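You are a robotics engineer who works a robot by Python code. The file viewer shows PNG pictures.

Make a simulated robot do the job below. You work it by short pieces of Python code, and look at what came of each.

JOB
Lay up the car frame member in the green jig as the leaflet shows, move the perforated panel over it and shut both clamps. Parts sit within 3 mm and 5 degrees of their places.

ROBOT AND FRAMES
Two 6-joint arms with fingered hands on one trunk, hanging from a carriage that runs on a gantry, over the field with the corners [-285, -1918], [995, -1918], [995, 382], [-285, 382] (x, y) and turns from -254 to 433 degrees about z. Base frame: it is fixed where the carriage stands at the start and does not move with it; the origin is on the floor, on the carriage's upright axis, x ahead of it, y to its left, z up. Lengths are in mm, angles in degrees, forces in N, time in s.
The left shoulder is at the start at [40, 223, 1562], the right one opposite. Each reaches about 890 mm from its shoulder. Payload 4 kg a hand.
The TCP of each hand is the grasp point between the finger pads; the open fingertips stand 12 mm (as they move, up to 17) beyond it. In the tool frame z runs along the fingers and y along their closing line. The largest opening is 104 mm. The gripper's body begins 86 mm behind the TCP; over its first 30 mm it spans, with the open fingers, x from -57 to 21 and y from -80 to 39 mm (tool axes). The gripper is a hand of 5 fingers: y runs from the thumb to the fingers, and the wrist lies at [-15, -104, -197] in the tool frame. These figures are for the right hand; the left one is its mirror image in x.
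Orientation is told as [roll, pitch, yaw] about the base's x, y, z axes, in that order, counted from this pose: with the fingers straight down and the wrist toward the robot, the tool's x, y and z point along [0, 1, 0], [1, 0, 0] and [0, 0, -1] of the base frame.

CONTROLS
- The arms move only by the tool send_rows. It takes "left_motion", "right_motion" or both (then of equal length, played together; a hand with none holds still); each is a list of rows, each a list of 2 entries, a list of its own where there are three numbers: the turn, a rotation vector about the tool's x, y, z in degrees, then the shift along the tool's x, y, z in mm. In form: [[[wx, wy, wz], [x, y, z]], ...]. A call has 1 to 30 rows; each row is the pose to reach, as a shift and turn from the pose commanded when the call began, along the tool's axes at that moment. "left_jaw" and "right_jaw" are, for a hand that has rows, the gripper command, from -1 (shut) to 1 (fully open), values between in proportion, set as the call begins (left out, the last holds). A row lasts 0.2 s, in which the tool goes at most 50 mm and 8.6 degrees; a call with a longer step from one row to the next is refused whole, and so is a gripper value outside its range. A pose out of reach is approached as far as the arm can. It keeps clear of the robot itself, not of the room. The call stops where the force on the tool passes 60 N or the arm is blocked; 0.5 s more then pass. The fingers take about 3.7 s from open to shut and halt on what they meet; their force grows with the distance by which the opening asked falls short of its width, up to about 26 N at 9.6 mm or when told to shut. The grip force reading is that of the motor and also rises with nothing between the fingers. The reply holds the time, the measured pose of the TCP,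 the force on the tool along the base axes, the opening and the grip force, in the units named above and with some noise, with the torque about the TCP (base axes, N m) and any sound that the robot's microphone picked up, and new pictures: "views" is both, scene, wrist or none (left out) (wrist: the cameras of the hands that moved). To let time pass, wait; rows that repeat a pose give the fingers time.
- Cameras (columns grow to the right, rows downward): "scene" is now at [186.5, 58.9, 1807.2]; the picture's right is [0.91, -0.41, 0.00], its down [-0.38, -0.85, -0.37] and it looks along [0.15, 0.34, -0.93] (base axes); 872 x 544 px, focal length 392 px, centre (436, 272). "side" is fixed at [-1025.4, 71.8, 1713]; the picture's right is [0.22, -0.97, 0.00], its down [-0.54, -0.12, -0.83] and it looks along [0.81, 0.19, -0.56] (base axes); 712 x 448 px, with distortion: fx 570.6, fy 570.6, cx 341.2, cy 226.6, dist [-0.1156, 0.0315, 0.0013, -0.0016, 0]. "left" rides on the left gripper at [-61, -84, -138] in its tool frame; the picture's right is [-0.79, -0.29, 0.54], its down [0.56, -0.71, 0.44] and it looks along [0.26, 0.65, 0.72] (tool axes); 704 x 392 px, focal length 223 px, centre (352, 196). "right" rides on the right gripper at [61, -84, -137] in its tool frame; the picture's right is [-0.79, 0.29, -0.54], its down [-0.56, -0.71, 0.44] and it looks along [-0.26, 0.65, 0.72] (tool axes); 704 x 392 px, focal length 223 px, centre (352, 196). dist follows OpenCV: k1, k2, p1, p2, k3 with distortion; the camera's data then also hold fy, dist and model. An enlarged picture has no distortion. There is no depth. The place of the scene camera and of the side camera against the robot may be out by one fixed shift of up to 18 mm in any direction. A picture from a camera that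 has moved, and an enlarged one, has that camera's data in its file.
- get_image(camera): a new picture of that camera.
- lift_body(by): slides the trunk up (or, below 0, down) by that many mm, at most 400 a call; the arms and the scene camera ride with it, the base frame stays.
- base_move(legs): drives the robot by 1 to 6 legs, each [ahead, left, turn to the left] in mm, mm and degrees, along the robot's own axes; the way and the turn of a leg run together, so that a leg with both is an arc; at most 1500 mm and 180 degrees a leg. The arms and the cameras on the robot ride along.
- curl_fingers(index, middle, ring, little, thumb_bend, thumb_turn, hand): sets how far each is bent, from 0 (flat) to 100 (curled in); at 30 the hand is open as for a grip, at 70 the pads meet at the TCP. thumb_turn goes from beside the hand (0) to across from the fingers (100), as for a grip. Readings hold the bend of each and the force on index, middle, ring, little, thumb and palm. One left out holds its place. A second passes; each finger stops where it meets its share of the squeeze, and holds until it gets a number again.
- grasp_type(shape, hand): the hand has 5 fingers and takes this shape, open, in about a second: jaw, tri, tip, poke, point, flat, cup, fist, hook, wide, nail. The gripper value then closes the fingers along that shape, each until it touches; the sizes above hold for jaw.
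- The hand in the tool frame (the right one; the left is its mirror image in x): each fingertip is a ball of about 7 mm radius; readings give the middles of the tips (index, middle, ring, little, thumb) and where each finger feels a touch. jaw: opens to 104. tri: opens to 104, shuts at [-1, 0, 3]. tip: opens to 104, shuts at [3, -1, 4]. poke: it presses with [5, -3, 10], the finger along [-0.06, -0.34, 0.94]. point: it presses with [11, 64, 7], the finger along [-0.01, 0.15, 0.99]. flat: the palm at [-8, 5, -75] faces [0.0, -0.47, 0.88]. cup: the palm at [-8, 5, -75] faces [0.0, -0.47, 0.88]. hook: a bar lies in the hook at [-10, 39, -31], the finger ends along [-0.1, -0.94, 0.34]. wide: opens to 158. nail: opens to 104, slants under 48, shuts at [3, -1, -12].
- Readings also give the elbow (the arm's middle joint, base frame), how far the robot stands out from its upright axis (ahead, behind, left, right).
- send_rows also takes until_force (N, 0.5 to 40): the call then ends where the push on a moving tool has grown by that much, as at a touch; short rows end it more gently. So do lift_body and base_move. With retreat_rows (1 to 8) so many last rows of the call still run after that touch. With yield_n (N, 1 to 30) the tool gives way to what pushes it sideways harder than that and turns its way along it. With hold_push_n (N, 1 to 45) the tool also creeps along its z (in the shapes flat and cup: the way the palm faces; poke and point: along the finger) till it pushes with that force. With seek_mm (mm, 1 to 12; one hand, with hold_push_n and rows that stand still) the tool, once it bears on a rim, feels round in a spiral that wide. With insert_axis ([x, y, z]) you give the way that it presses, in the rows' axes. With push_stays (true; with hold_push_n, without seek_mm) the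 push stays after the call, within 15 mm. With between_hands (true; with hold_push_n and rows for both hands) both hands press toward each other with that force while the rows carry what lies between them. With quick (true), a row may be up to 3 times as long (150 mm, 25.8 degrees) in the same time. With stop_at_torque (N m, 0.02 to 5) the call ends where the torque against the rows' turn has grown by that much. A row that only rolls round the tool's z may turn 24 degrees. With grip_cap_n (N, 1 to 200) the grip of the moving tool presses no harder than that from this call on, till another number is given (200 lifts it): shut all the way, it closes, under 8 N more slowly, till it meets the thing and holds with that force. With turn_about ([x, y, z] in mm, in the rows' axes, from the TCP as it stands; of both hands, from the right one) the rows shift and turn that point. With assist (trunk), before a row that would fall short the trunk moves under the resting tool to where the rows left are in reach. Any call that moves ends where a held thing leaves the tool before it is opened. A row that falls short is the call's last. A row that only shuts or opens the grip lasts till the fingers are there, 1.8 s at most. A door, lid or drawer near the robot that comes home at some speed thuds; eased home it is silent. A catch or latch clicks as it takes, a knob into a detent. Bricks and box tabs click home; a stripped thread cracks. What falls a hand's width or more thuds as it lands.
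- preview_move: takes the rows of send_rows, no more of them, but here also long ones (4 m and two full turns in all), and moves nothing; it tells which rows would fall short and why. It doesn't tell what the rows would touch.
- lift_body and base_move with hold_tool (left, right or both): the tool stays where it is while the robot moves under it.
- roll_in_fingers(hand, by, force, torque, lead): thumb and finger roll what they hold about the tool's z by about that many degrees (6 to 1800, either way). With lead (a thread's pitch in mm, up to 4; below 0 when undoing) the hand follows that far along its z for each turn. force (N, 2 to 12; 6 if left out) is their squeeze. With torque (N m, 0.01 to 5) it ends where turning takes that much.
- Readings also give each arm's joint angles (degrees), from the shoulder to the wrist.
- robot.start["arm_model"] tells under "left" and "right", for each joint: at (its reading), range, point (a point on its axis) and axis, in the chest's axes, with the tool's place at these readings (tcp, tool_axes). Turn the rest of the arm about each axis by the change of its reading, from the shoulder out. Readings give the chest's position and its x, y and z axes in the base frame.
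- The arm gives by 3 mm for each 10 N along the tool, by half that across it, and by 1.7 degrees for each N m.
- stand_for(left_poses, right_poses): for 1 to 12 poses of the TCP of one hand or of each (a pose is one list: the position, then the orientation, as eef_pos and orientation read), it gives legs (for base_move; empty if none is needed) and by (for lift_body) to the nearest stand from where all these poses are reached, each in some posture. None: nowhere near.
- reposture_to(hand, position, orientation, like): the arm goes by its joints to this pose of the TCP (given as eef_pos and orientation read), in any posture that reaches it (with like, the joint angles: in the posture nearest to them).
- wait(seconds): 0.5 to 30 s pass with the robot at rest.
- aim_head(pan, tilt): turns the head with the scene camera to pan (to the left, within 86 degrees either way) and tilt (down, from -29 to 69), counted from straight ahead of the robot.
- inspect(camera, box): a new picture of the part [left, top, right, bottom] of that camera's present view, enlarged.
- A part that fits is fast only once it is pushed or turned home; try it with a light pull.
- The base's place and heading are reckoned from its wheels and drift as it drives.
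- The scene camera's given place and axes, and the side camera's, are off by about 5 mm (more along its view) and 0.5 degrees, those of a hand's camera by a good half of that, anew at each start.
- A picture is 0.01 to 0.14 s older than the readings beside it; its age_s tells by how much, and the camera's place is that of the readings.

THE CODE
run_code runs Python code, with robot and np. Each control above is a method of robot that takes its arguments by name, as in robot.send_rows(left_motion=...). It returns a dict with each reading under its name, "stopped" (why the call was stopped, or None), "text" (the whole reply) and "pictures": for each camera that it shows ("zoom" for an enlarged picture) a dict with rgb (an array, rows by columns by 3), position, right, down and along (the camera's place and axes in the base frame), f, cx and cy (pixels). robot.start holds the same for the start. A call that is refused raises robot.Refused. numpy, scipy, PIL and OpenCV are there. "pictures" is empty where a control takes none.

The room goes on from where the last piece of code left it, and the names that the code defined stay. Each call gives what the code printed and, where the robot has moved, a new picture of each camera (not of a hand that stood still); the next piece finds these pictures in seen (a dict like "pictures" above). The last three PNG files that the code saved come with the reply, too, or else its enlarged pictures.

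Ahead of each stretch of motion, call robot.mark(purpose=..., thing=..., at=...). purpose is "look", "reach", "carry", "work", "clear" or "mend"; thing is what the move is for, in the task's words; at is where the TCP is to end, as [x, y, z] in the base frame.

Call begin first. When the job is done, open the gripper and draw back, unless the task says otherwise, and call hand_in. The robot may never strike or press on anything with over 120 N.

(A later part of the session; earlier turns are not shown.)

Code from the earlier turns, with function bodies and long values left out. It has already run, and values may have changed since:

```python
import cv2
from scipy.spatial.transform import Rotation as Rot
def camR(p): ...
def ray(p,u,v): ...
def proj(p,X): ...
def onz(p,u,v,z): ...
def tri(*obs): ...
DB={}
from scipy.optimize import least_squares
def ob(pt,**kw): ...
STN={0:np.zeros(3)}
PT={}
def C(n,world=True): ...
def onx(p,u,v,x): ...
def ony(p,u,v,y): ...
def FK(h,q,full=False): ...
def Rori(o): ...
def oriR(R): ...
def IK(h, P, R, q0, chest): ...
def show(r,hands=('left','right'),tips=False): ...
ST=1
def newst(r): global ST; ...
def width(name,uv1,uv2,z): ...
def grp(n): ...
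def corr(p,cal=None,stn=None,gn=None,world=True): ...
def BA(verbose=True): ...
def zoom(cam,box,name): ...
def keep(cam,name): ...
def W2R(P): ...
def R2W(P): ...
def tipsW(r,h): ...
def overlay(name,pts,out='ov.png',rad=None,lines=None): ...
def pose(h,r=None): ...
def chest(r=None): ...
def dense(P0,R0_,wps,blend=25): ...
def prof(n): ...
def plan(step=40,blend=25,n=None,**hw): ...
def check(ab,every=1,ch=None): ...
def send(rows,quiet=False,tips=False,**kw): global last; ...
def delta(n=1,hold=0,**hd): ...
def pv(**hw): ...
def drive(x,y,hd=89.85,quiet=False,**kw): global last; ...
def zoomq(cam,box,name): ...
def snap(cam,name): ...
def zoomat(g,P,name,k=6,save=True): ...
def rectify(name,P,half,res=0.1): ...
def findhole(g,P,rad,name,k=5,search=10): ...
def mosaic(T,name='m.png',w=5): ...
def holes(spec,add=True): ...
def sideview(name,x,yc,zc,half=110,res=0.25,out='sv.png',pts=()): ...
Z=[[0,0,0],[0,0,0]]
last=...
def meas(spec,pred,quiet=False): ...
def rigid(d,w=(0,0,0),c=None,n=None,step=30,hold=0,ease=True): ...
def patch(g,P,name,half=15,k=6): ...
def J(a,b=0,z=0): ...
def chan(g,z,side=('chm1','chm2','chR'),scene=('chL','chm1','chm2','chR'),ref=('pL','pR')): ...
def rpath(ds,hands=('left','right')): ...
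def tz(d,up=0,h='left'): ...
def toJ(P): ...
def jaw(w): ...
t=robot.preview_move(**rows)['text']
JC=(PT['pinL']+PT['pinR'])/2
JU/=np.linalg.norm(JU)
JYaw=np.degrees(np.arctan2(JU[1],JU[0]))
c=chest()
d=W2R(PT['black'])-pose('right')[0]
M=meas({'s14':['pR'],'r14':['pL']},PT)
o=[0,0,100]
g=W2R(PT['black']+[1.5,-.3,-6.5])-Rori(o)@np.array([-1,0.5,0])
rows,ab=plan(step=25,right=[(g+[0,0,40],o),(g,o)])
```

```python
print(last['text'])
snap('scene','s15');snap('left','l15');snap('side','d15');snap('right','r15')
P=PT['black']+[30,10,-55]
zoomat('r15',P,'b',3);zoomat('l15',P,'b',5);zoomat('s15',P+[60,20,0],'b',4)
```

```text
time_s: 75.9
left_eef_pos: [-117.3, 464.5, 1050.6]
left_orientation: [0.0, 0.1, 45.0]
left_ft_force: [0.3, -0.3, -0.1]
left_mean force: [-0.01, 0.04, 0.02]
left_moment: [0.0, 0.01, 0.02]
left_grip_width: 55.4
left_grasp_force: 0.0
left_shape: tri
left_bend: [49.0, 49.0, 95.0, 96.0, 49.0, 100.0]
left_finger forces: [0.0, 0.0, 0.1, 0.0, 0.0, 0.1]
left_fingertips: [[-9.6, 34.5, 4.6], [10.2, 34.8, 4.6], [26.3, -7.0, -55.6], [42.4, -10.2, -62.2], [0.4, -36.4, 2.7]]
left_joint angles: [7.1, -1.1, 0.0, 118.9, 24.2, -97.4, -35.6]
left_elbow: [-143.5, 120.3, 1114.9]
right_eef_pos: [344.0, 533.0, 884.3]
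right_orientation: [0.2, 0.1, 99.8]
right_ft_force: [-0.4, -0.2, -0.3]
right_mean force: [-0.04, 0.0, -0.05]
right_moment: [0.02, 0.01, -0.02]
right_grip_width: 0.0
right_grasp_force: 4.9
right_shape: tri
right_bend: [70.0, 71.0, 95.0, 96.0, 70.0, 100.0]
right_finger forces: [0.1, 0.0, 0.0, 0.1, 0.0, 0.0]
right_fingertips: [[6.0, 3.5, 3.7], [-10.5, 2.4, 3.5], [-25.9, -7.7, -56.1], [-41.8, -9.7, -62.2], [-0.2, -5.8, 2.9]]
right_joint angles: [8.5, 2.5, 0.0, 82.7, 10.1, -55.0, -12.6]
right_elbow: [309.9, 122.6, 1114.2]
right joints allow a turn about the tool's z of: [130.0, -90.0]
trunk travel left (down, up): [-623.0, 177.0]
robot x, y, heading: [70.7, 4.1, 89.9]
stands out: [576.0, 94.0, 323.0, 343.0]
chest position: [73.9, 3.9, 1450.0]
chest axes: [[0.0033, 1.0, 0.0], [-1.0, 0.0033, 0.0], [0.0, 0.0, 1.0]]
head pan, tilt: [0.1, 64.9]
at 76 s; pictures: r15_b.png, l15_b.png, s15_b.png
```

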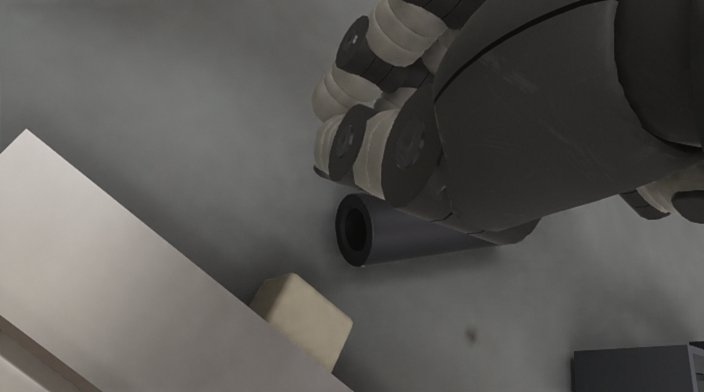

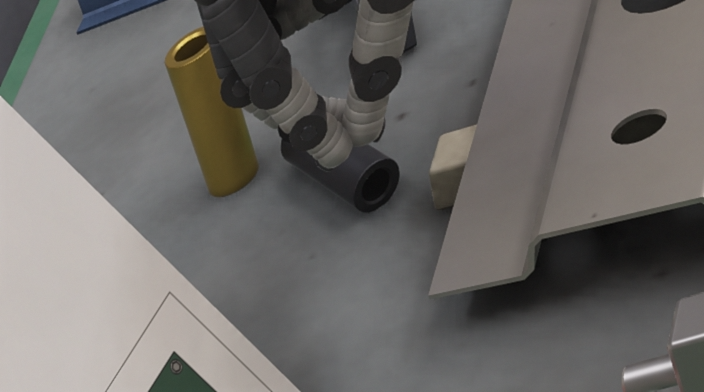

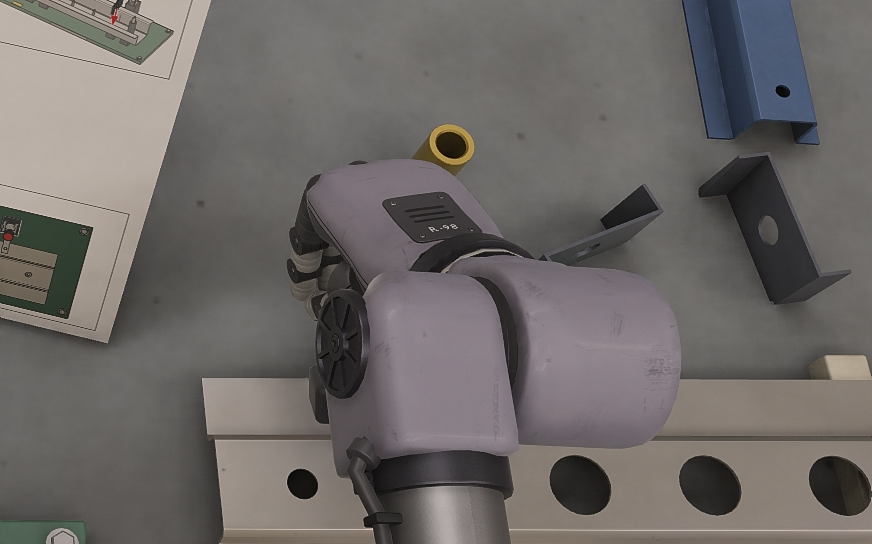

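```python
E1,e=tri((C('r15_b'),354,230),(C('l15_b'),376,185)); print(E1,e,onz(C('r15_b'),354,230,833),onz(C('l15_b'),376,185,833))
def cyl(A,B,r,n=24):
    A=np.array(A,float);B=np.array(B,float);u=(B-A)/np.linalg.norm(B-A); a=np.cross(u,[0.3,0.5,0.8]); a/=np.linalg.norm(a); b=np.cross(u,a)
    t=np.linspace(0,2*np.pi,n+1)[:,None]; ring=r*(np.cos(t)*a+np.sin(t)*b); return [A+ring,B+ring,np.array([A,B])]
def raydist(p,uv,A,u):
    o,d=ray(p,*uv); n=np.cross(d,u); return abs((o-A)@n)/np.linalg.norm(n)
sil=[('r15_b',(365,265)),('r15_b',(495,247)),('r15_b',(368,195)),('l15_b',(357,207)),('l15_b',(287,161)),('l15_b',(385,155)),('l15_b',(368,145))]
def f(x):
    A=np.r_[x[:2],x[3]]; u=np.array([np.cos(x[2]),np.sin(x[2]),0])
    r=[raydist(C(n),uv,A,u)-10.6 for n,uv in sil]
    for n,uv in [('r15_b',(354,230)),('l15_b',(376,185))]:
        o,d=ray(C(n),*uv); r+=list(np.cross(A-o,d))
    return r
s=least_squares(f,[368,535,.6,833]); print(s.x,np.degrees(s.x[2]),s.fun)
E1=np.r_[s.x[:2],s.x[3]]; su=np.array([np.cos(s.x[2]),np.sin(s.x[2]),0]); E2=E1+69*su; print(E2)
overlay('l15_b',tipsW(last,'right')[[0,1,4]],'ov1.png',7,cyl(E1,E2,10.6)); overlay('r15_b',tipsW(last,'right')[[0,1,4]],'ov2.png',7,cyl(E1,E2,10.6)+cyl(PT['black'],PT['black']-[0,0,69],10.6))
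```

```text
[378.59 535.51 834.11] [0.6, 0.6] [379.18 536.72 833.  ] [379.81 535.43 833.  ]
[378.38 535.35   0.72 834.43] 41.5199312405936 [-0.53  0.11 -0.28 -0.25  0.13  0.09  0.03  0.52 -0.16  0.14 -0.34  0.36 -0.32]
[430.04 581.09 834.43]
at 76 s; pictures: ov1.png, ov2.png
```

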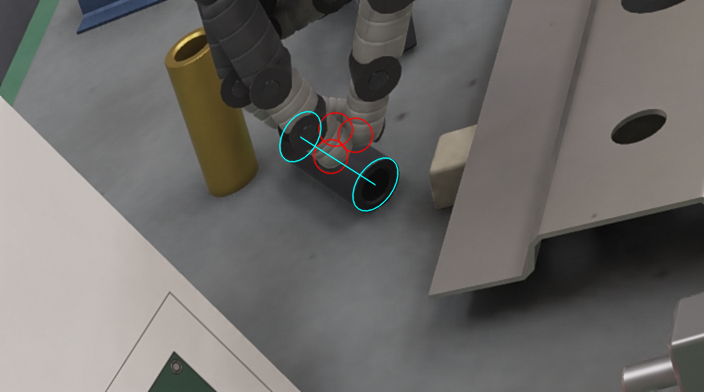

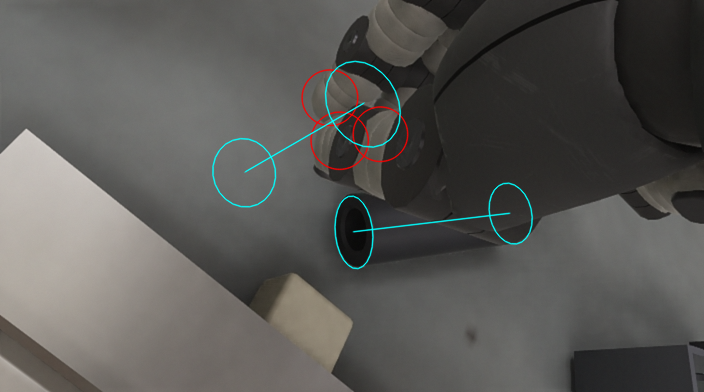

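```python
def tipview(g,h,idx=(0,1,4),half=32,off=(0,0,0),extra=None):
    tp=tipsW(last,h)[list(idx)]+off; c=tp.mean(0); zoomat(g,c,'tv',6,save=False); p=C(g+'_tv')
    u,v=proj(p,c)[0]; d=(c-p['position'])@p['along']; hp=half*p['f']/d; k=220/hp
    Mx=np.array([[k,0,220-k*(u-.5)],[0,k,220-k*(v-.5)]]); im=cv2.warpAffine(DB[g+'_tv']['rgb'],Mx,(440,440),flags=cv2.INTER_CUBIC); im=np.clip(im*1.6,0,255).astype(np.uint8)
    for P in tp:
        a,b=proj(p,P)[0]; dd=(P-p['position'])@p['along']; cv2.circle(im,(int(220+k*(a-u)),int(220+k*(b-v))),int(7*p['f']/dd*k),(255,0,0),1,cv2.LINE_AA)
    for L in (extra or []):
        uv=(proj(p,L)-[u,v])*k+220; cv2.polylines(im,[np.round(uv*16).astype(np.int32)],False,(0,255,255),1,cv2.LINE_AA,4)
    cv2.putText(im,g,(4,14),0,.5,(255,255,0),1); return im
mosaic([tipview(g,'right') for g in('r15','l15','s15')]+[tipview('l15','left',half=50),tipview('d15','left',half=50),tipview('s15','left',half=50)],'m.png',3)
mosaic([patch(g,PT[n],n) for g,n in [('l15','gold'),('l15','pL'),('r15','pL'),('s15','pL'),('s15','gold'),('s15','pinR')]],'m2.png',3)
```

```text
at 76 s; pictures: m.png, m2.png
```

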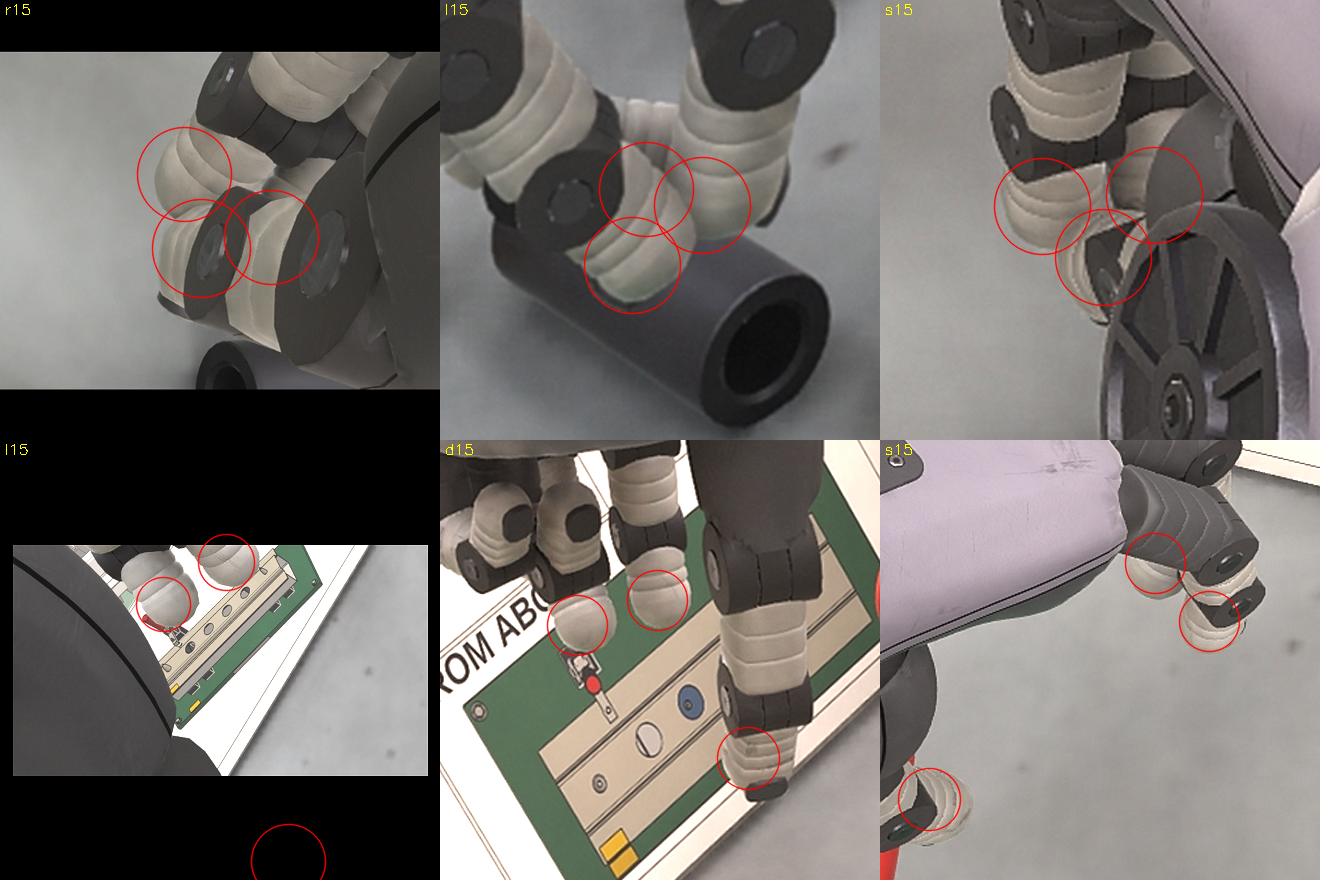

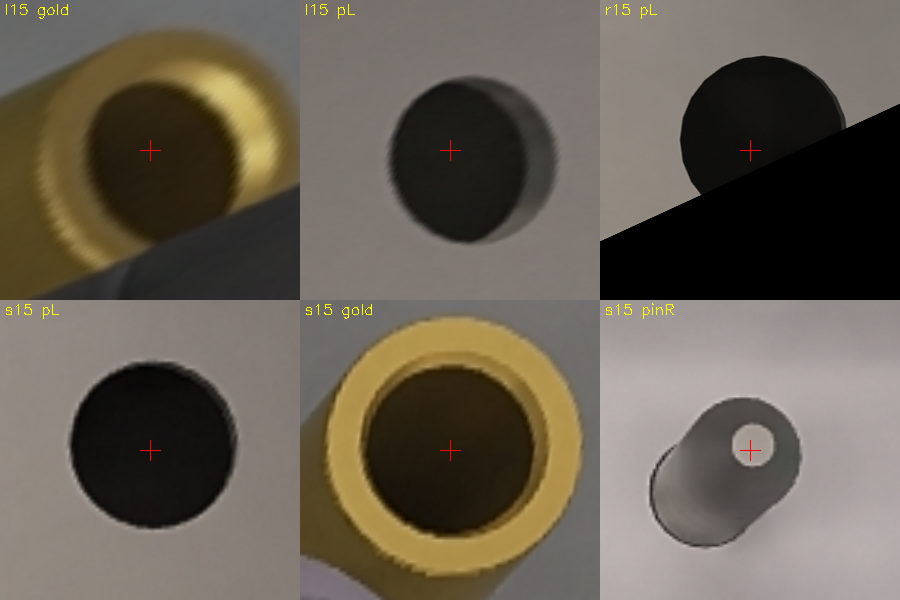

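```python
ob_=[-12,0,90+41.5]; gb=W2R(E1+18*su); gb[2]=839.3
robot.mark(purpose='mend',thing='black sleeve',at=gb.tolist())
rows,ab=plan(step=30,blend=15,right=[(gb+[0,0,42],ob_),(gb+[0,0,24],ob_)]); check(ab,3); t=robot.preview_move(**rows)['text']; print(t)
if t.startswith('every'): send(rows,right_jaw=jaw(38),tips=True)
snap('right','r16');snap('left','l16')
zoomat('r16',E1+20*su,'b',3,save=False);zoomat('l16',E1+20*su+[0,0,15],'b',6,save=False)
overlay('l16_b',tipsW(last,'right')[[0,1,4]],'ov1.png',7,cyl(E1,E2,10.6)); overlay('r16_b',tipsW(last,'right')[[0,1,4]],'ov2.png',7,cyl(E1,E2,10.6))
```

```text
right 0 [347. 534. 884.] [  9.   3.   0.  82.  11. -55. -15.] 0.0
right 3 [367. 540. 883.] [ 10.   7.   0.  81.  21. -55. -32.] 0.0
right 6 [388. 546. 882.] [ 12.  10.   0.  78.  30. -57. -51.] 0.0
right 8 [392. 547. 863.] [ 13.  11.   0.  74.  33. -54. -56.] 0.0
every row is in reach
right fingertips at the last pose, as now bent (base frame): [[385.0, 546.0, 860.0], [397.0, 555.0, 863.0], [407.0, 549.0, 925.0], [419.0, 557.0, 934.0], [396.0, 542.0, 862.0]]
t 78.1 stopped None base [70.7, 4.1, 89.9] chest [73.9, 3.9, 1450.0]
  right pos [392.2, 545.3, 864.5] ori [-12.0, 0.1, 131.8] F [0.8, -1.3, -0.1] M [-0.01, 0.01, -0.02] w 34.2 g 0.0
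    ff [0.0, 0.1, 0.0, 0.1, 0.0, 0.0] bend [55.0, 55.0, 95.0, 96.0, 56.0, 100.0] q [12.9, 11.0, 0.0, 74.2, 32.9, -54.8, -56.6]
    tips [[7.8, 25.8, 4.0], [-9.2, 26.5, 4.1], [-26.7, -8.6, -54.8], [-42.0, -10.3, -63.0], [-0.4, -26.7, 3.1]]
  * right joints allow a turn about the tool's z of [160.0, -70.0]
at 78 s; pictures: scene, right, side, ov1.png, ov2.png
```

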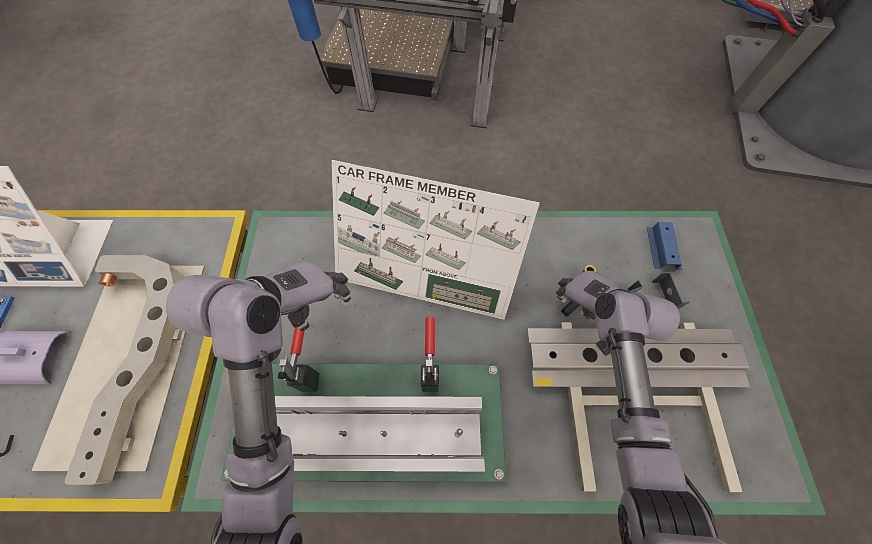

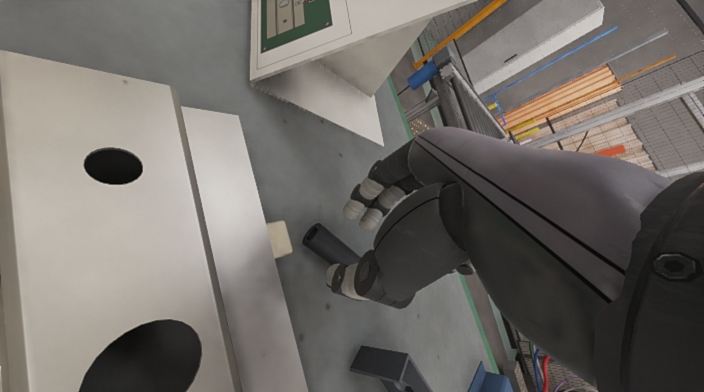

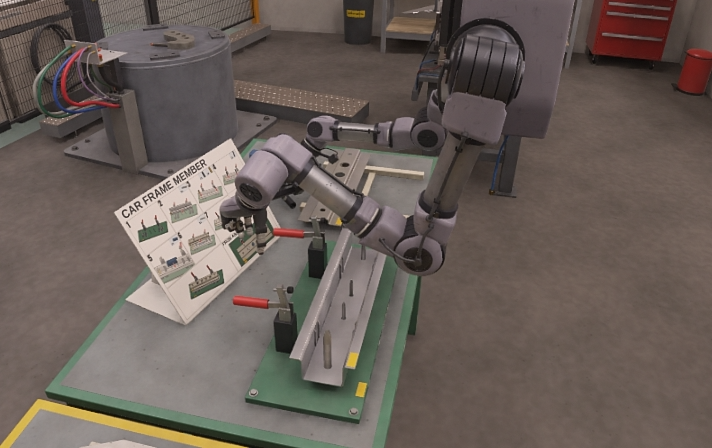

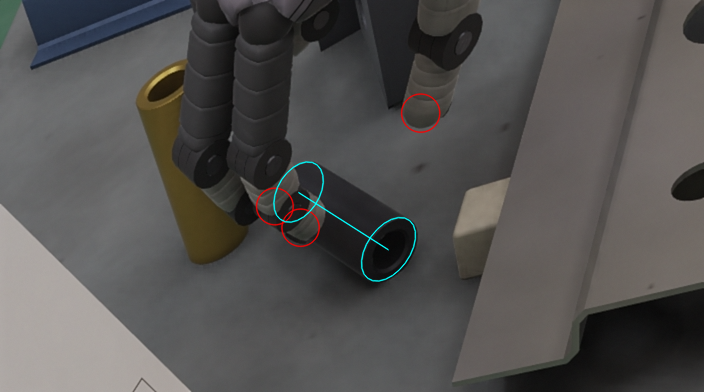

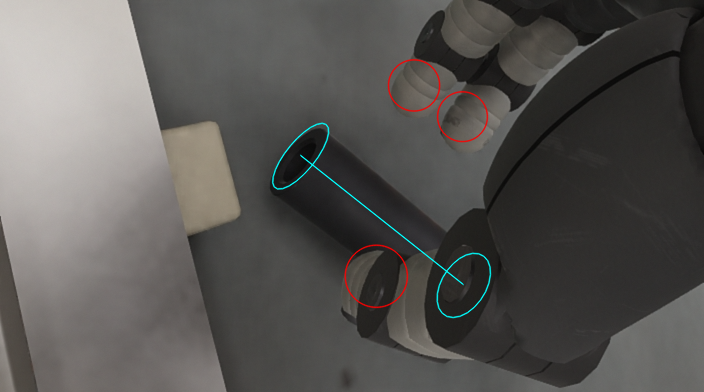

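```python
g=gb+Rori(ob_)@np.array([0,1.0,0])
rows,ab=plan(step=8,right=[(g,ob_)]); send(rows,until_force=4,tips=True)
snap('right','r17');zoomat('r17',E1+20*su,'b',4,save=False);overlay('r17_b',tipsW(last,'right')[[0,1,4]],'ov1.png',7,cyl(E1,E2,10.6))
send({'right_motion':[Z]},right_jaw=jaw(10),grip_cap_n=14,tips=True)
snap('right','r18');zoomat('r18',E1+20*su,'b',4,save=False);overlay('r18_b',tipsW(last,'right')[[0,1,4]],'ov2.png',7,cyl(E1,E2,10.6))
snap('left','l18');zoomat('l18',E1+20*su,'b',6,save=False);overlay('l18_b',[],'ov3.png',7,cyl(E1,E2,10.6))
```

```text
t 79.5 stopped None base [70.7, 4.1, 89.9] chest [73.8, 3.9, 1450.0]
  right pos [391.1, 550.3, 840.7] ori [-11.9, 0.0, 131.3] F [-0.1, 0.0, -0.5] M [0.01, -0.05, -0.01] w 34.2 g 0.0
    ff [0.1, 0.0, 0.0, 0.0, 0.0, 0.0] bend [55.0, 55.0, 95.0, 96.0, 56.0, 100.0] q [14.9, 10.1, 0.0, 67.4, 33.7, -50.5, -59.3]
    tips [[7.8, 25.8, 4.0], [-9.2, 26.5, 4.1], [-26.7, -8.6, -54.8], [-42.0, -10.3, -63.0], [-0.4, -26.7, 3.1]]
  * right joints allow a turn about the tool's z of [140.0, -50.0]
t 80.8 stopped None base [70.7, 4.1, 89.9] chest [72.4, 4.1, 1450.1]
  right pos [391.7, 548.9, 841.3] ori [-12.0, 0.0, 131.3] F [0.0, -1.0, 2.8] M [0.01, -0.02, 0.02] w 16.4 g 13.9
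    ff [5.8, 5.0, 0.0, 0.0, 10.1, 0.0] bend [64.0, 66.0, 98.0, 98.0, 64.0, 100.0] q [14.8, 10.2, 0.0, 67.6, 33.7, -50.6, -59.3]
    tips [[7.6, 15.3, 3.6], [-10.2, 13.7, 3.1], [-25.6, -7.3, -60.4], [-42.6, -10.3, -65.3], [-0.6, -12.1, 2.0]]
  * left_mean force [-0.12, 0.04, -0.03]
  * right_mean force [-0.1, 0.27, 0.21]
  * right_touch [[6.5, 10.2, 5.0], [-9.3, 10.2, 7.6], None, None, [-0.2, -8.3, 3.1]]
  * right joints allow a turn about the tool's z of [140.0, -50.0]
at 81 s; pictures: scene, right, side, ov1.png, ov2.png, ov3.png
```

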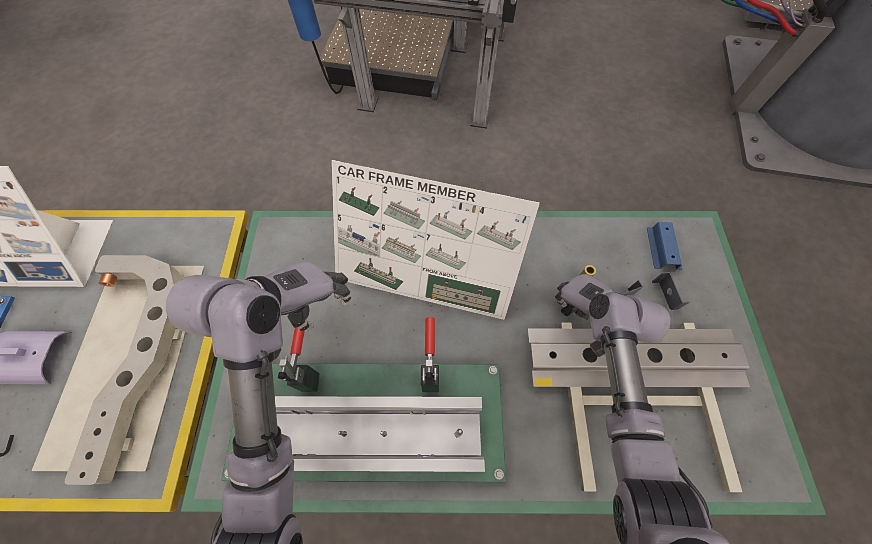

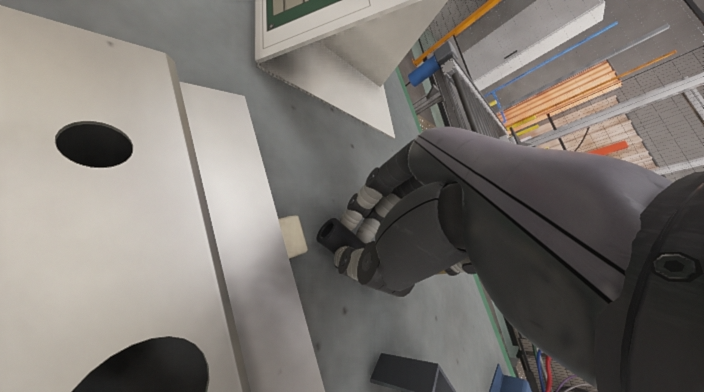

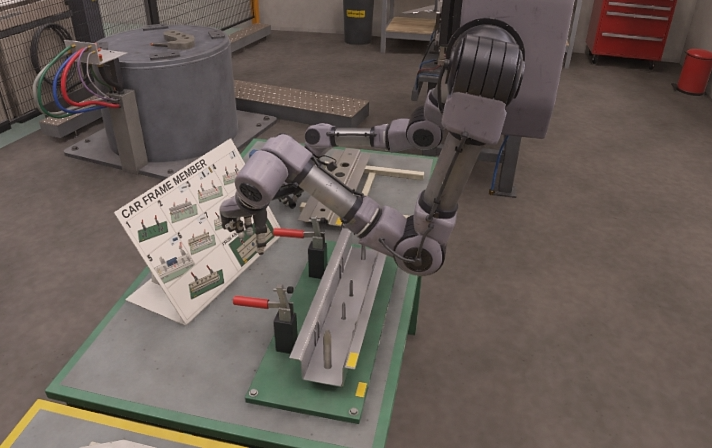

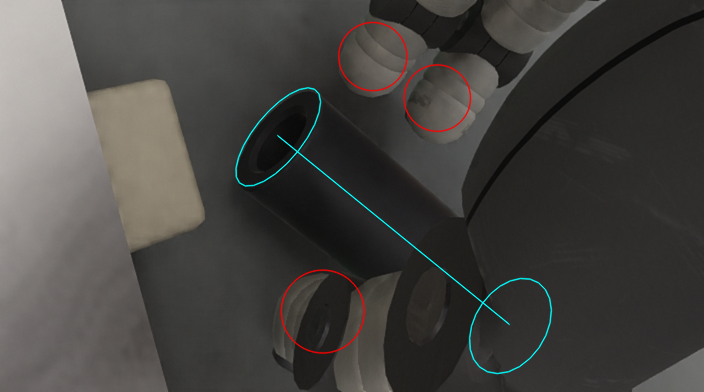

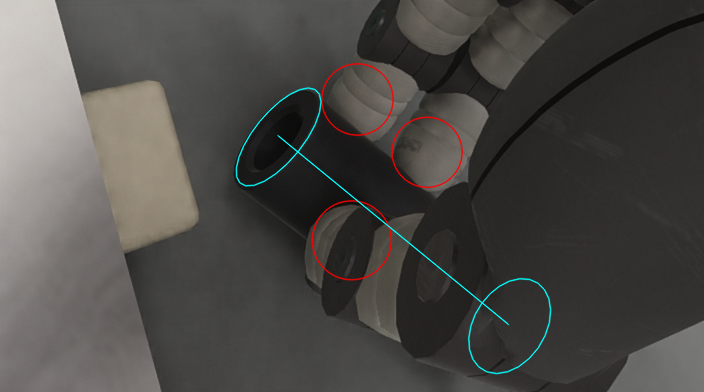

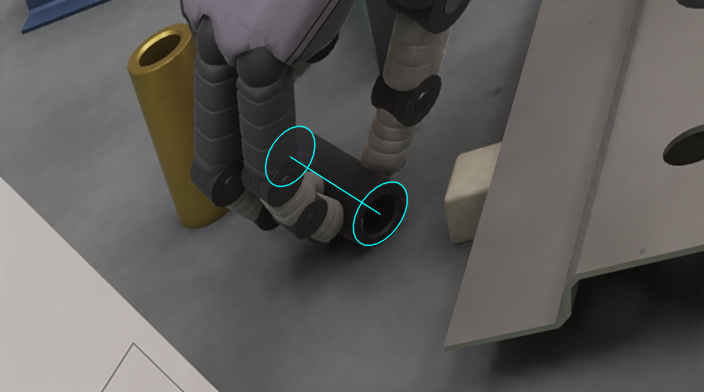

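```python
send(rpath([[0,0,0],[0,0,0],[0,0,-2],[0,0,-4],[0,0,-5]],['right']),right_jaw=jaw(29),until_force=3,tips=True)
send({'right_motion':[Z]},right_jaw=jaw(11),grip_cap_n=14,tips=True)
snap('right','r18');zoomat('r18',E1+20*su,'b',4,save=False);overlay('r18_b',tipsW(last,'right')[[0,1,4]],'ov2.png',7,cyl(E1,E2,10.6))
snap('left','l18');zoomat('l18',E1+20*su,'b',6,save=False);overlay('l18_b',[],'ov3.png',7,cyl(E1,E2,10.6))
```

```text
t 83.0 stopped None base [70.7, 4.1, 89.9] chest [72.5, 4.0, 1450.1]
  right pos [391.4, 549.0, 835.7] ori [-12.0, 0.0, 131.3] F [0.4, 0.4, 0.6] M [0.0, -0.01, 0.04] w 30.5 g 0.0
    ff [0.0, 0.0, 0.0, 0.1, 0.1, 0.0] bend [59.0, 59.0, 95.0, 96.0, 57.0, 100.0] q [15.2, 10.0, 0.0, 66.1, 34.0, -49.7, -60.1]
    tips [[6.7, 21.8, 4.3], [-10.2, 21.1, 3.8], [-25.4, -6.5, -55.0], [-42.1, -9.8, -62.2], [0.1, -23.2, 1.9]]
  * right joints allow a turn about the tool's z of [140.0, -50.0]
t 84.3 stopped None base [70.7, 4.1, 89.9] chest [72.5, 3.9, 1450.1]
  right pos [391.4, 549.0, 835.7] ori [-12.0, 0.0, 131.3] F [-1.1, -0.1, 0.4] M [0.01, 0.04, -0.05] w 18.1 g 14.1
    ff [6.5, 5.1, 0.1, 0.0, 11.4, 0.0] bend [64.0, 65.0, 98.0, 99.0, 62.0, 100.0] q [15.2, 10.0, 0.0, 66.1, 33.9, -49.7, -60.1]
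    tips [[7.0, 13.5, 3.2], [-10.6, 13.4, 3.9], [-25.7, -6.6, -59.5], [-42.1, -9.1, -65.3], [0.3, -17.4, 1.3]]
  * left_mean force [0.07, -0.34, 0.07]
  * right_mean force [0.21, -0.1, 0.11]
  * right_touch [[5.8, 9.6, 2.8], [-10.3, 9.8, 4.6], None, None, [0.4, -12.6, 4.0]]
  * right joints allow a turn about the tool's z of [140.0, -50.0]
at 84 s; pictures: scene, right, side, ov2.png, ov3.png
```

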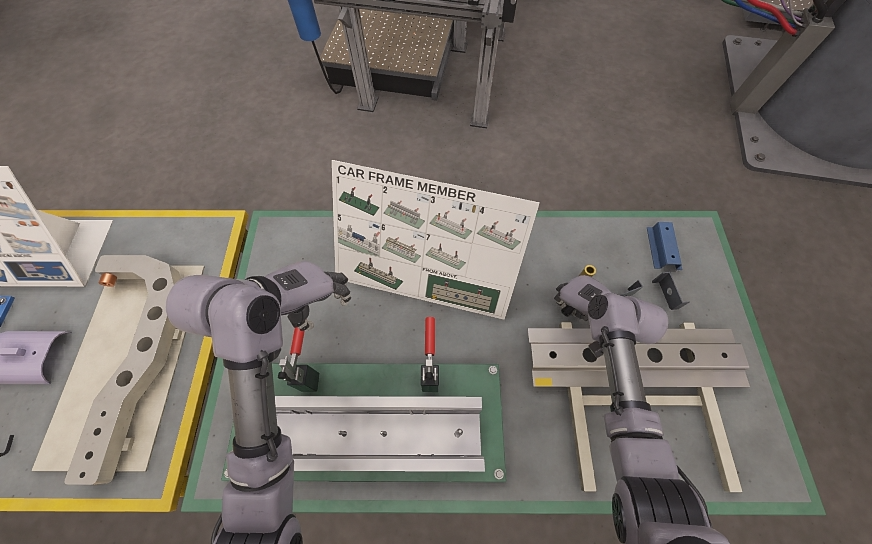

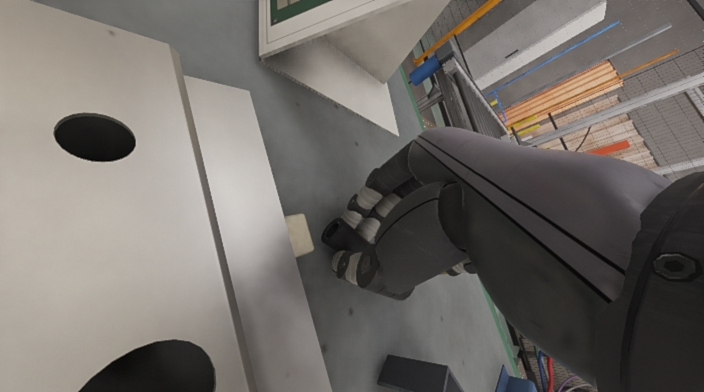

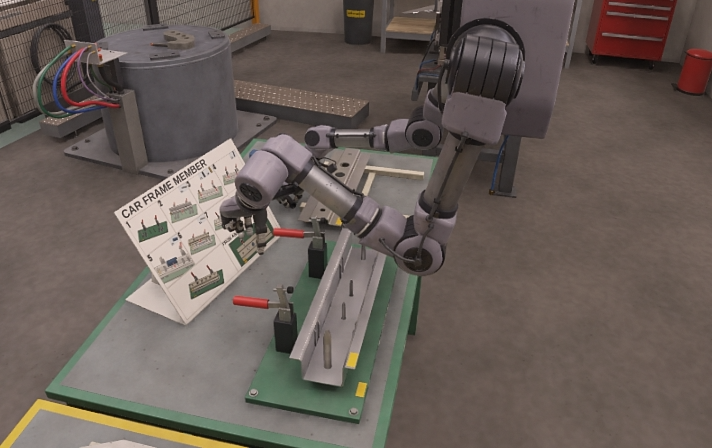

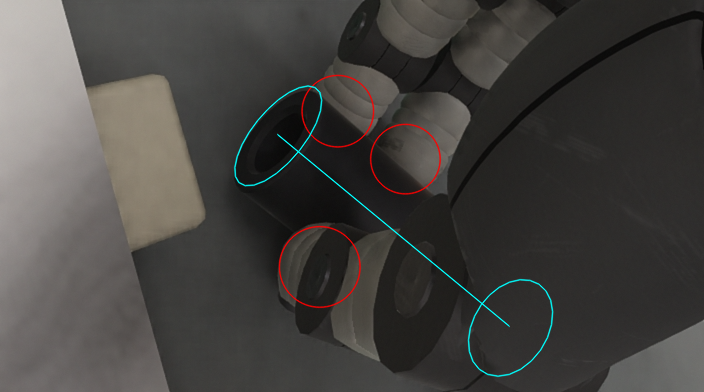

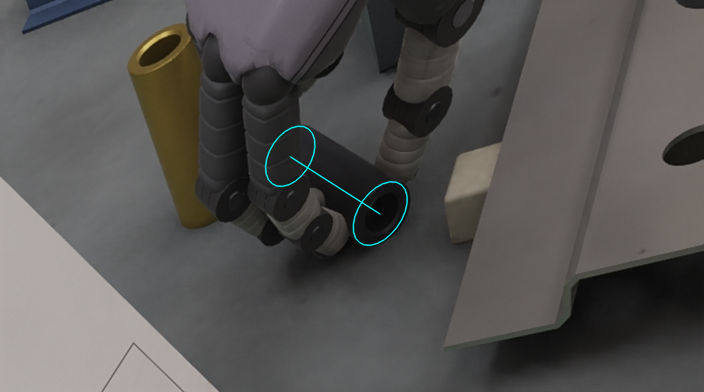

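```python
P,R=pose('right'); Pw=R2W(P); Rw=Rot.from_euler('z',STN[ST][2],degrees=True).as_matrix()@R
top_t=Rw.T@(E1-Pw); ax_t=Rw.T@su; print(top_t,ax_t)
op=[78,0,90]; Rp=Rori(op); print(Rp@ax_t)
bot_t=top_t+69*ax_t
pp=W2R(J(185,0,978))-Rp@bot_t; print(pp)
rows,ab=plan(step=36,blend=50,right=[(P+[-8,-8,75],None),([230,350,1025],[50,0,100]),(pp,op)]); check(ab,3); t=robot.preview_move(**rows)['text']; print(t)
print(pv(right=[(P+[0,0,75],ob_),([230,350,1025],[50,0,100]),(pp,op),(pp-[0,0,115],op)])['text'], IK('right',pp-[0,0,115],Rp,[-30,0,0,90,80,-60,0],chest()))
```

```text
[18.25 -1.96 -2.59] [-0.98  0.    0.21]
[ 0.  0. -1.]
[ 122.5   272.88 1028.61]
right 0 [390. 548. 850.] [ 14.  10.   0.  70.  33. -52. -58.] 0.0
right 3 [369. 523. 921.] [  8.  12.   0.  90.  32. -65. -44.] 0.0
right 6 [329. 473. 951.] [  1.  15.   0. 103.  42. -71. -25.] 0.0
right 9 [288. 422. 982.] [ -7.  18.   0. 114.  52. -70.  -8.] 0.0
right 12 [ 248.  372. 1012.] [-17.  21.   0. 123.  60. -64.   8.] 0.0
right 15 [ 193.  323. 1026.] [-27.  16.   0. 127.  67. -55.  11.] 0.0
right 18 [ 131.  279. 1028.] [-36.   5.   0. 126.  80. -51.   0.] 0.0
right 19 [ 122.  273. 1029.] [-37.   3.   0. 125.  82. -51.  -2.] 0.0
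every row is in reach
right fingertips at the last pose, as now bent (base frame): [[117.0, 286.0, 1033.0], [121.0, 286.0, 1016.0], [186.0, 265.0, 1014.0], [196.0, 263.0, 999.0], [120.0, 255.0, 1026.0]]
every row is in reach
right fingertips at the last pose, as now bent (base frame): [[117.0, 286.0, 917.0], [121.0, 286.0, 901.0], [186.0, 265.0, 899.0], [196.0, 263.0, 884.0], [120.0, 255.0, 911.0]] (array([-27.79,   4.59,   0.  ,  97.85,  98.13, -51.06, -25.3 ]), 4.297805486400108e-13)
at 84 s; pictures: scene, side
```

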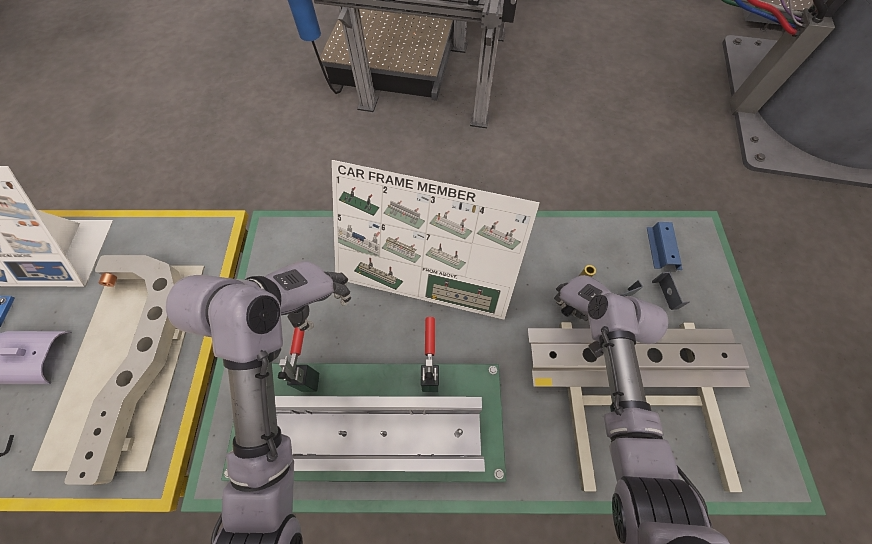

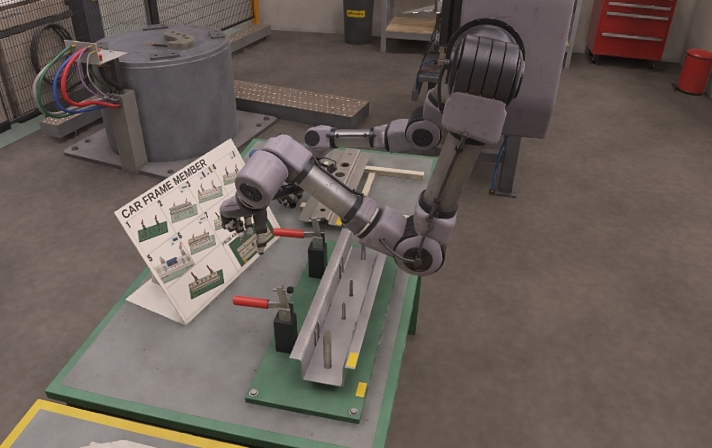

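```python
robot.mark(purpose='carry',thing='black sleeve',at=(pp-[0,0,114]).tolist())
send(rows,tips=True)
def held(h,pt):
    P,R=pose(h); return R2W(P+R@np.array(pt))
snap('scene','s19');snap('right','r19');snap('left','l19');snap('side','d19')
A_,B_=held('right',top_t),held('right',bot_t)
L=cyl(A_,B_,10.6)+[np.array([J(185,0,962.8),J(185,0,900)])]
for i,(g,k) in enumerate((('s19',6),('r19',2),('l19',3))):
    zoomat(g,(A_+B_)/2-[0,0,10],'b',k,save=False); overlay(g+'_b',[],f'ov{i}.png',7,L)
```

```text
t 88.8 stopped None base [70.7, 4.1, 89.9] chest [72.6, 4.0, 1450.1]
  right pos [124.0, 272.8, 1025.5] ori [77.9, -0.1, 90.2] F [0.1, 0.4, -1.4] M [0.01, -0.01, -0.03] w 13.2 g 6.3
    ff [5.9, 1.8, 0.0, 0.1, 7.4, 0.0] bend [64.0, 68.0, 100.0, 100.0, 63.0, 100.0] q [-36.4, 3.6, 0.0, 124.1, 82.5, -50.9, -2.5]
    tips [[7.0, 13.5, 3.2], [-10.5, 11.3, 2.9], [-27.6, -5.3, -64.8], [-42.7, -7.2, -70.5], [-0.7, -15.8, 3.6]]
  * right_touch [[5.6, 8.9, 3.5], [-5.5, 8.6, 9.4], None, None, [1.1, -11.4, 4.6]]
  * right joints allow a turn about the tool's z of [30.0, -130.0]
at 89 s; pictures: scene, right, side, ov0.png, ov1.png, ov2.png
```

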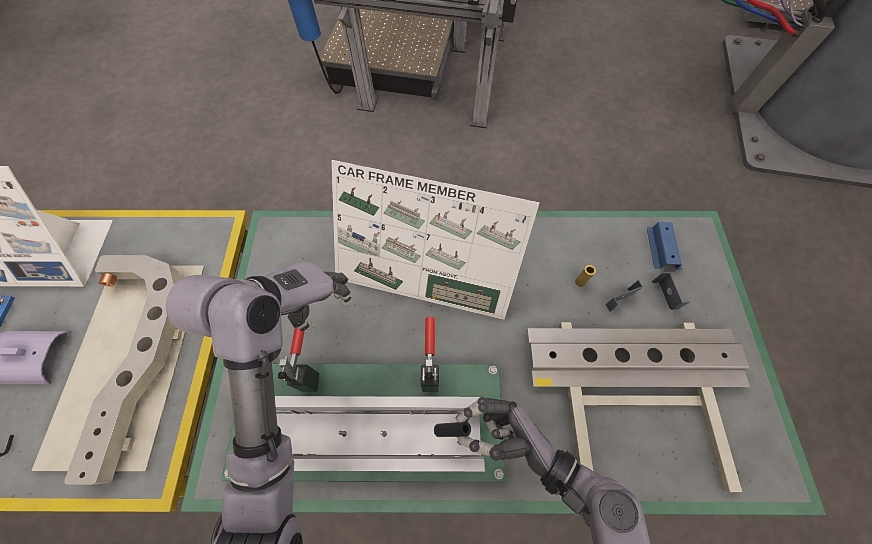

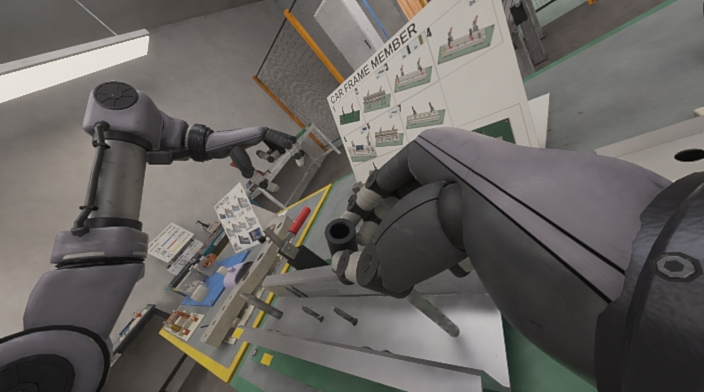

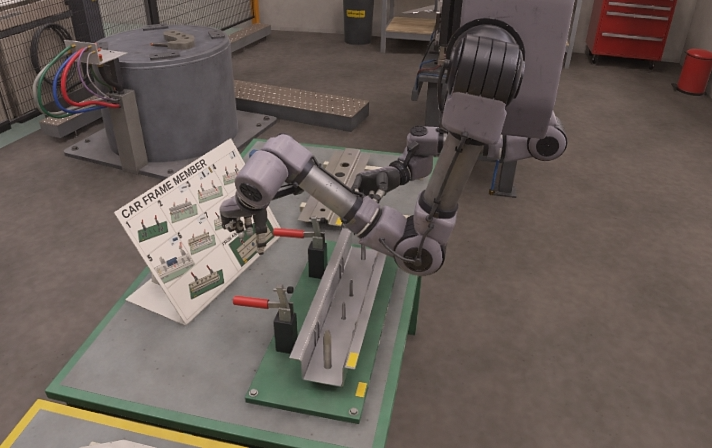

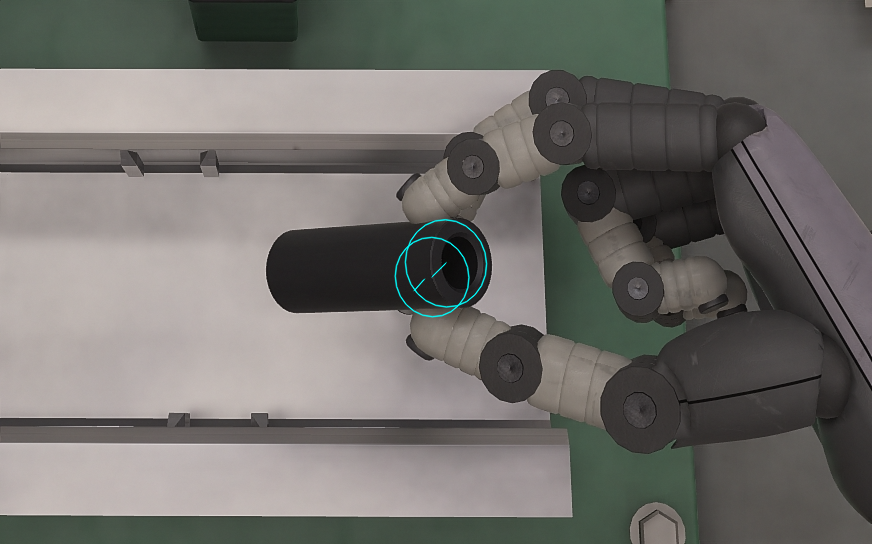

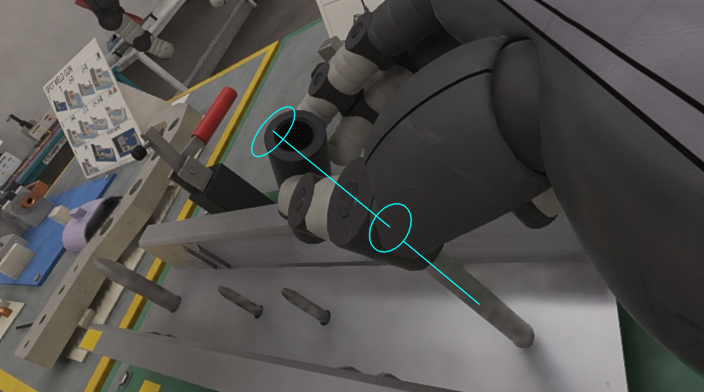

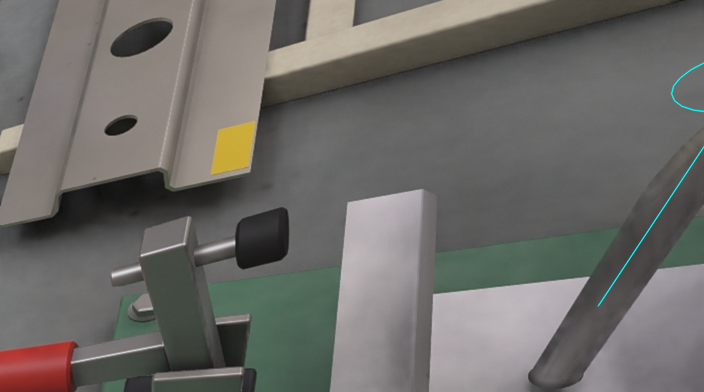

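```python
def fitcyl(tops,sils,ends,r,A0,u0,L=69.):
    def un(x):
        u=np.array([x[3],x[4],-1.]); return x[:3],u/np.linalg.norm(u)
    def f(x):
        A,u=un(x); res=[raydist(C(n),uv,A,u)-r for n,uv in sils]
        for n,uv in tops:
            o,d=ray(C(n),*uv); res+=list(np.cross(A-o,d))
        for n,uv,k in ends:
            o,d=ray(C(n),*uv); Q=A+k*L*u; X=o+d*((Q-o)@u)/(d@u); res.append((np.linalg.norm(X-Q)-r)*max(abs(d@u),.3))
        return res
    s=least_squares(f,np.r_[A0,u0[0]/-u0[2],u0[1]/-u0[2]]); A,u=un(s.x); print('res',np.round(s.fun,1)); return A,u
A,u=fitcyl([('s19_b',(460,263)),('r19_b',(296,136))],[('s19_b',(300,230)),('s19_b',(300,312)),('s19_b',(400,224)),('s19_b',(390,310)),('r19_b',(272,170)),('r19_b',(330,160))],[('s19_b',(266.5,271),1),('s19_b',(492,262),0)],10.65,A_,[-.5,0,-.85])
print(A,u,np.degrees(np.arcsin(u[:2])),A+69*u)
def poseW(h):
    P,R=pose(h); return R2W(P),Rot.from_euler('z',STN[ST][2],degrees=True).as_matrix()@R
def upright(h,A,u,target_bottom,L=69.):
    Pw,Rw=poseW(h); w=np.cross(u,[0,0,-1.]); w=w/np.linalg.norm(w)*np.arccos(-u[2]); D=Rot.from_rotvec(w).as_matrix()
    Pn=np.array(target_bottom)-D@(A+L*u-Pw); return W2R(Pn),D@pose(h)[1]
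Pw,Rw=poseW('right'); top_t=Rw.T@(A-Pw); ax_t=Rw.T@u; print(top_t,ax_t)
Pn,Rn=upright('right',A,u,J(185.4,0.5,968)); print(Pn,oriR(Rn))
rows,ab=plan(step=36,right=[(Pn+[0,0,0],Rn)])
for p,R in ab['right']: print((p+R@(top_t+69*ax_t)).round(0))
t=robot.preview_move(**rows)['text']; print(t); print(pv(right=[(Pn,Rn),(Pn-[0,0,105],Rn)])['text'])
```

```text
res [ 0.3  0.  -0.2  0.4  0.3  0.7 -0.3  0.6  0.   0.4  0.1 -0.5  0.1  0.2]
[ 126.95  271.44 1036.81] [-0.63  0.01 -0.77] [-39.32   0.41] [ 83.23 271.94 983.43]
[10.32 -1.39 -5.82] [-0.62  0.01  0.78]
[ 126.07  273.02 1026.  ] [38.58  0.46 90.07]
[ 86. 272. 982.]
[ 90. 272. 979.]
[ 95. 272. 975.]
[101. 272. 973.]
[107. 272. 970.]
[114. 272. 969.]
[119. 272. 968.]
[122. 272. 968.]
right hand would fall short: row 5, 6, 7, 8 (row 5: the arm would meet the robot's body; short by 1.0 mm and 8.0 degrees; the last pose is in reach with the trunk moved by -50.0 mm; with assist the robot looks for a place from which the rows are in reach)
right fingertips at the last pose, as now bent (base frame): [[116.0, 286.0, 1028.0], [130.0, 283.0, 1018.0], [186.0, 267.0, 1061.0], [202.0, 265.0, 1056.0], [122.0, 256.0, 1025.0]]
right hand would fall short: row 1, 2 (row 1: the arm would meet the robot's body; short by 1.0 mm and 22.0 degrees; another posture of the arm reaches the last pose; with assist the robot looks for a place from which the rows are in reach)
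right fingertips at the last pose, as now bent (base frame): [[116.0, 286.0, 923.0], [130.0, 283.0, 913.0], [186.0, 267.0, 956.0], [202.0, 265.0, 951.0], [122.0, 256.0, 920.0]]
at 89 s; pictures: scene, side
```

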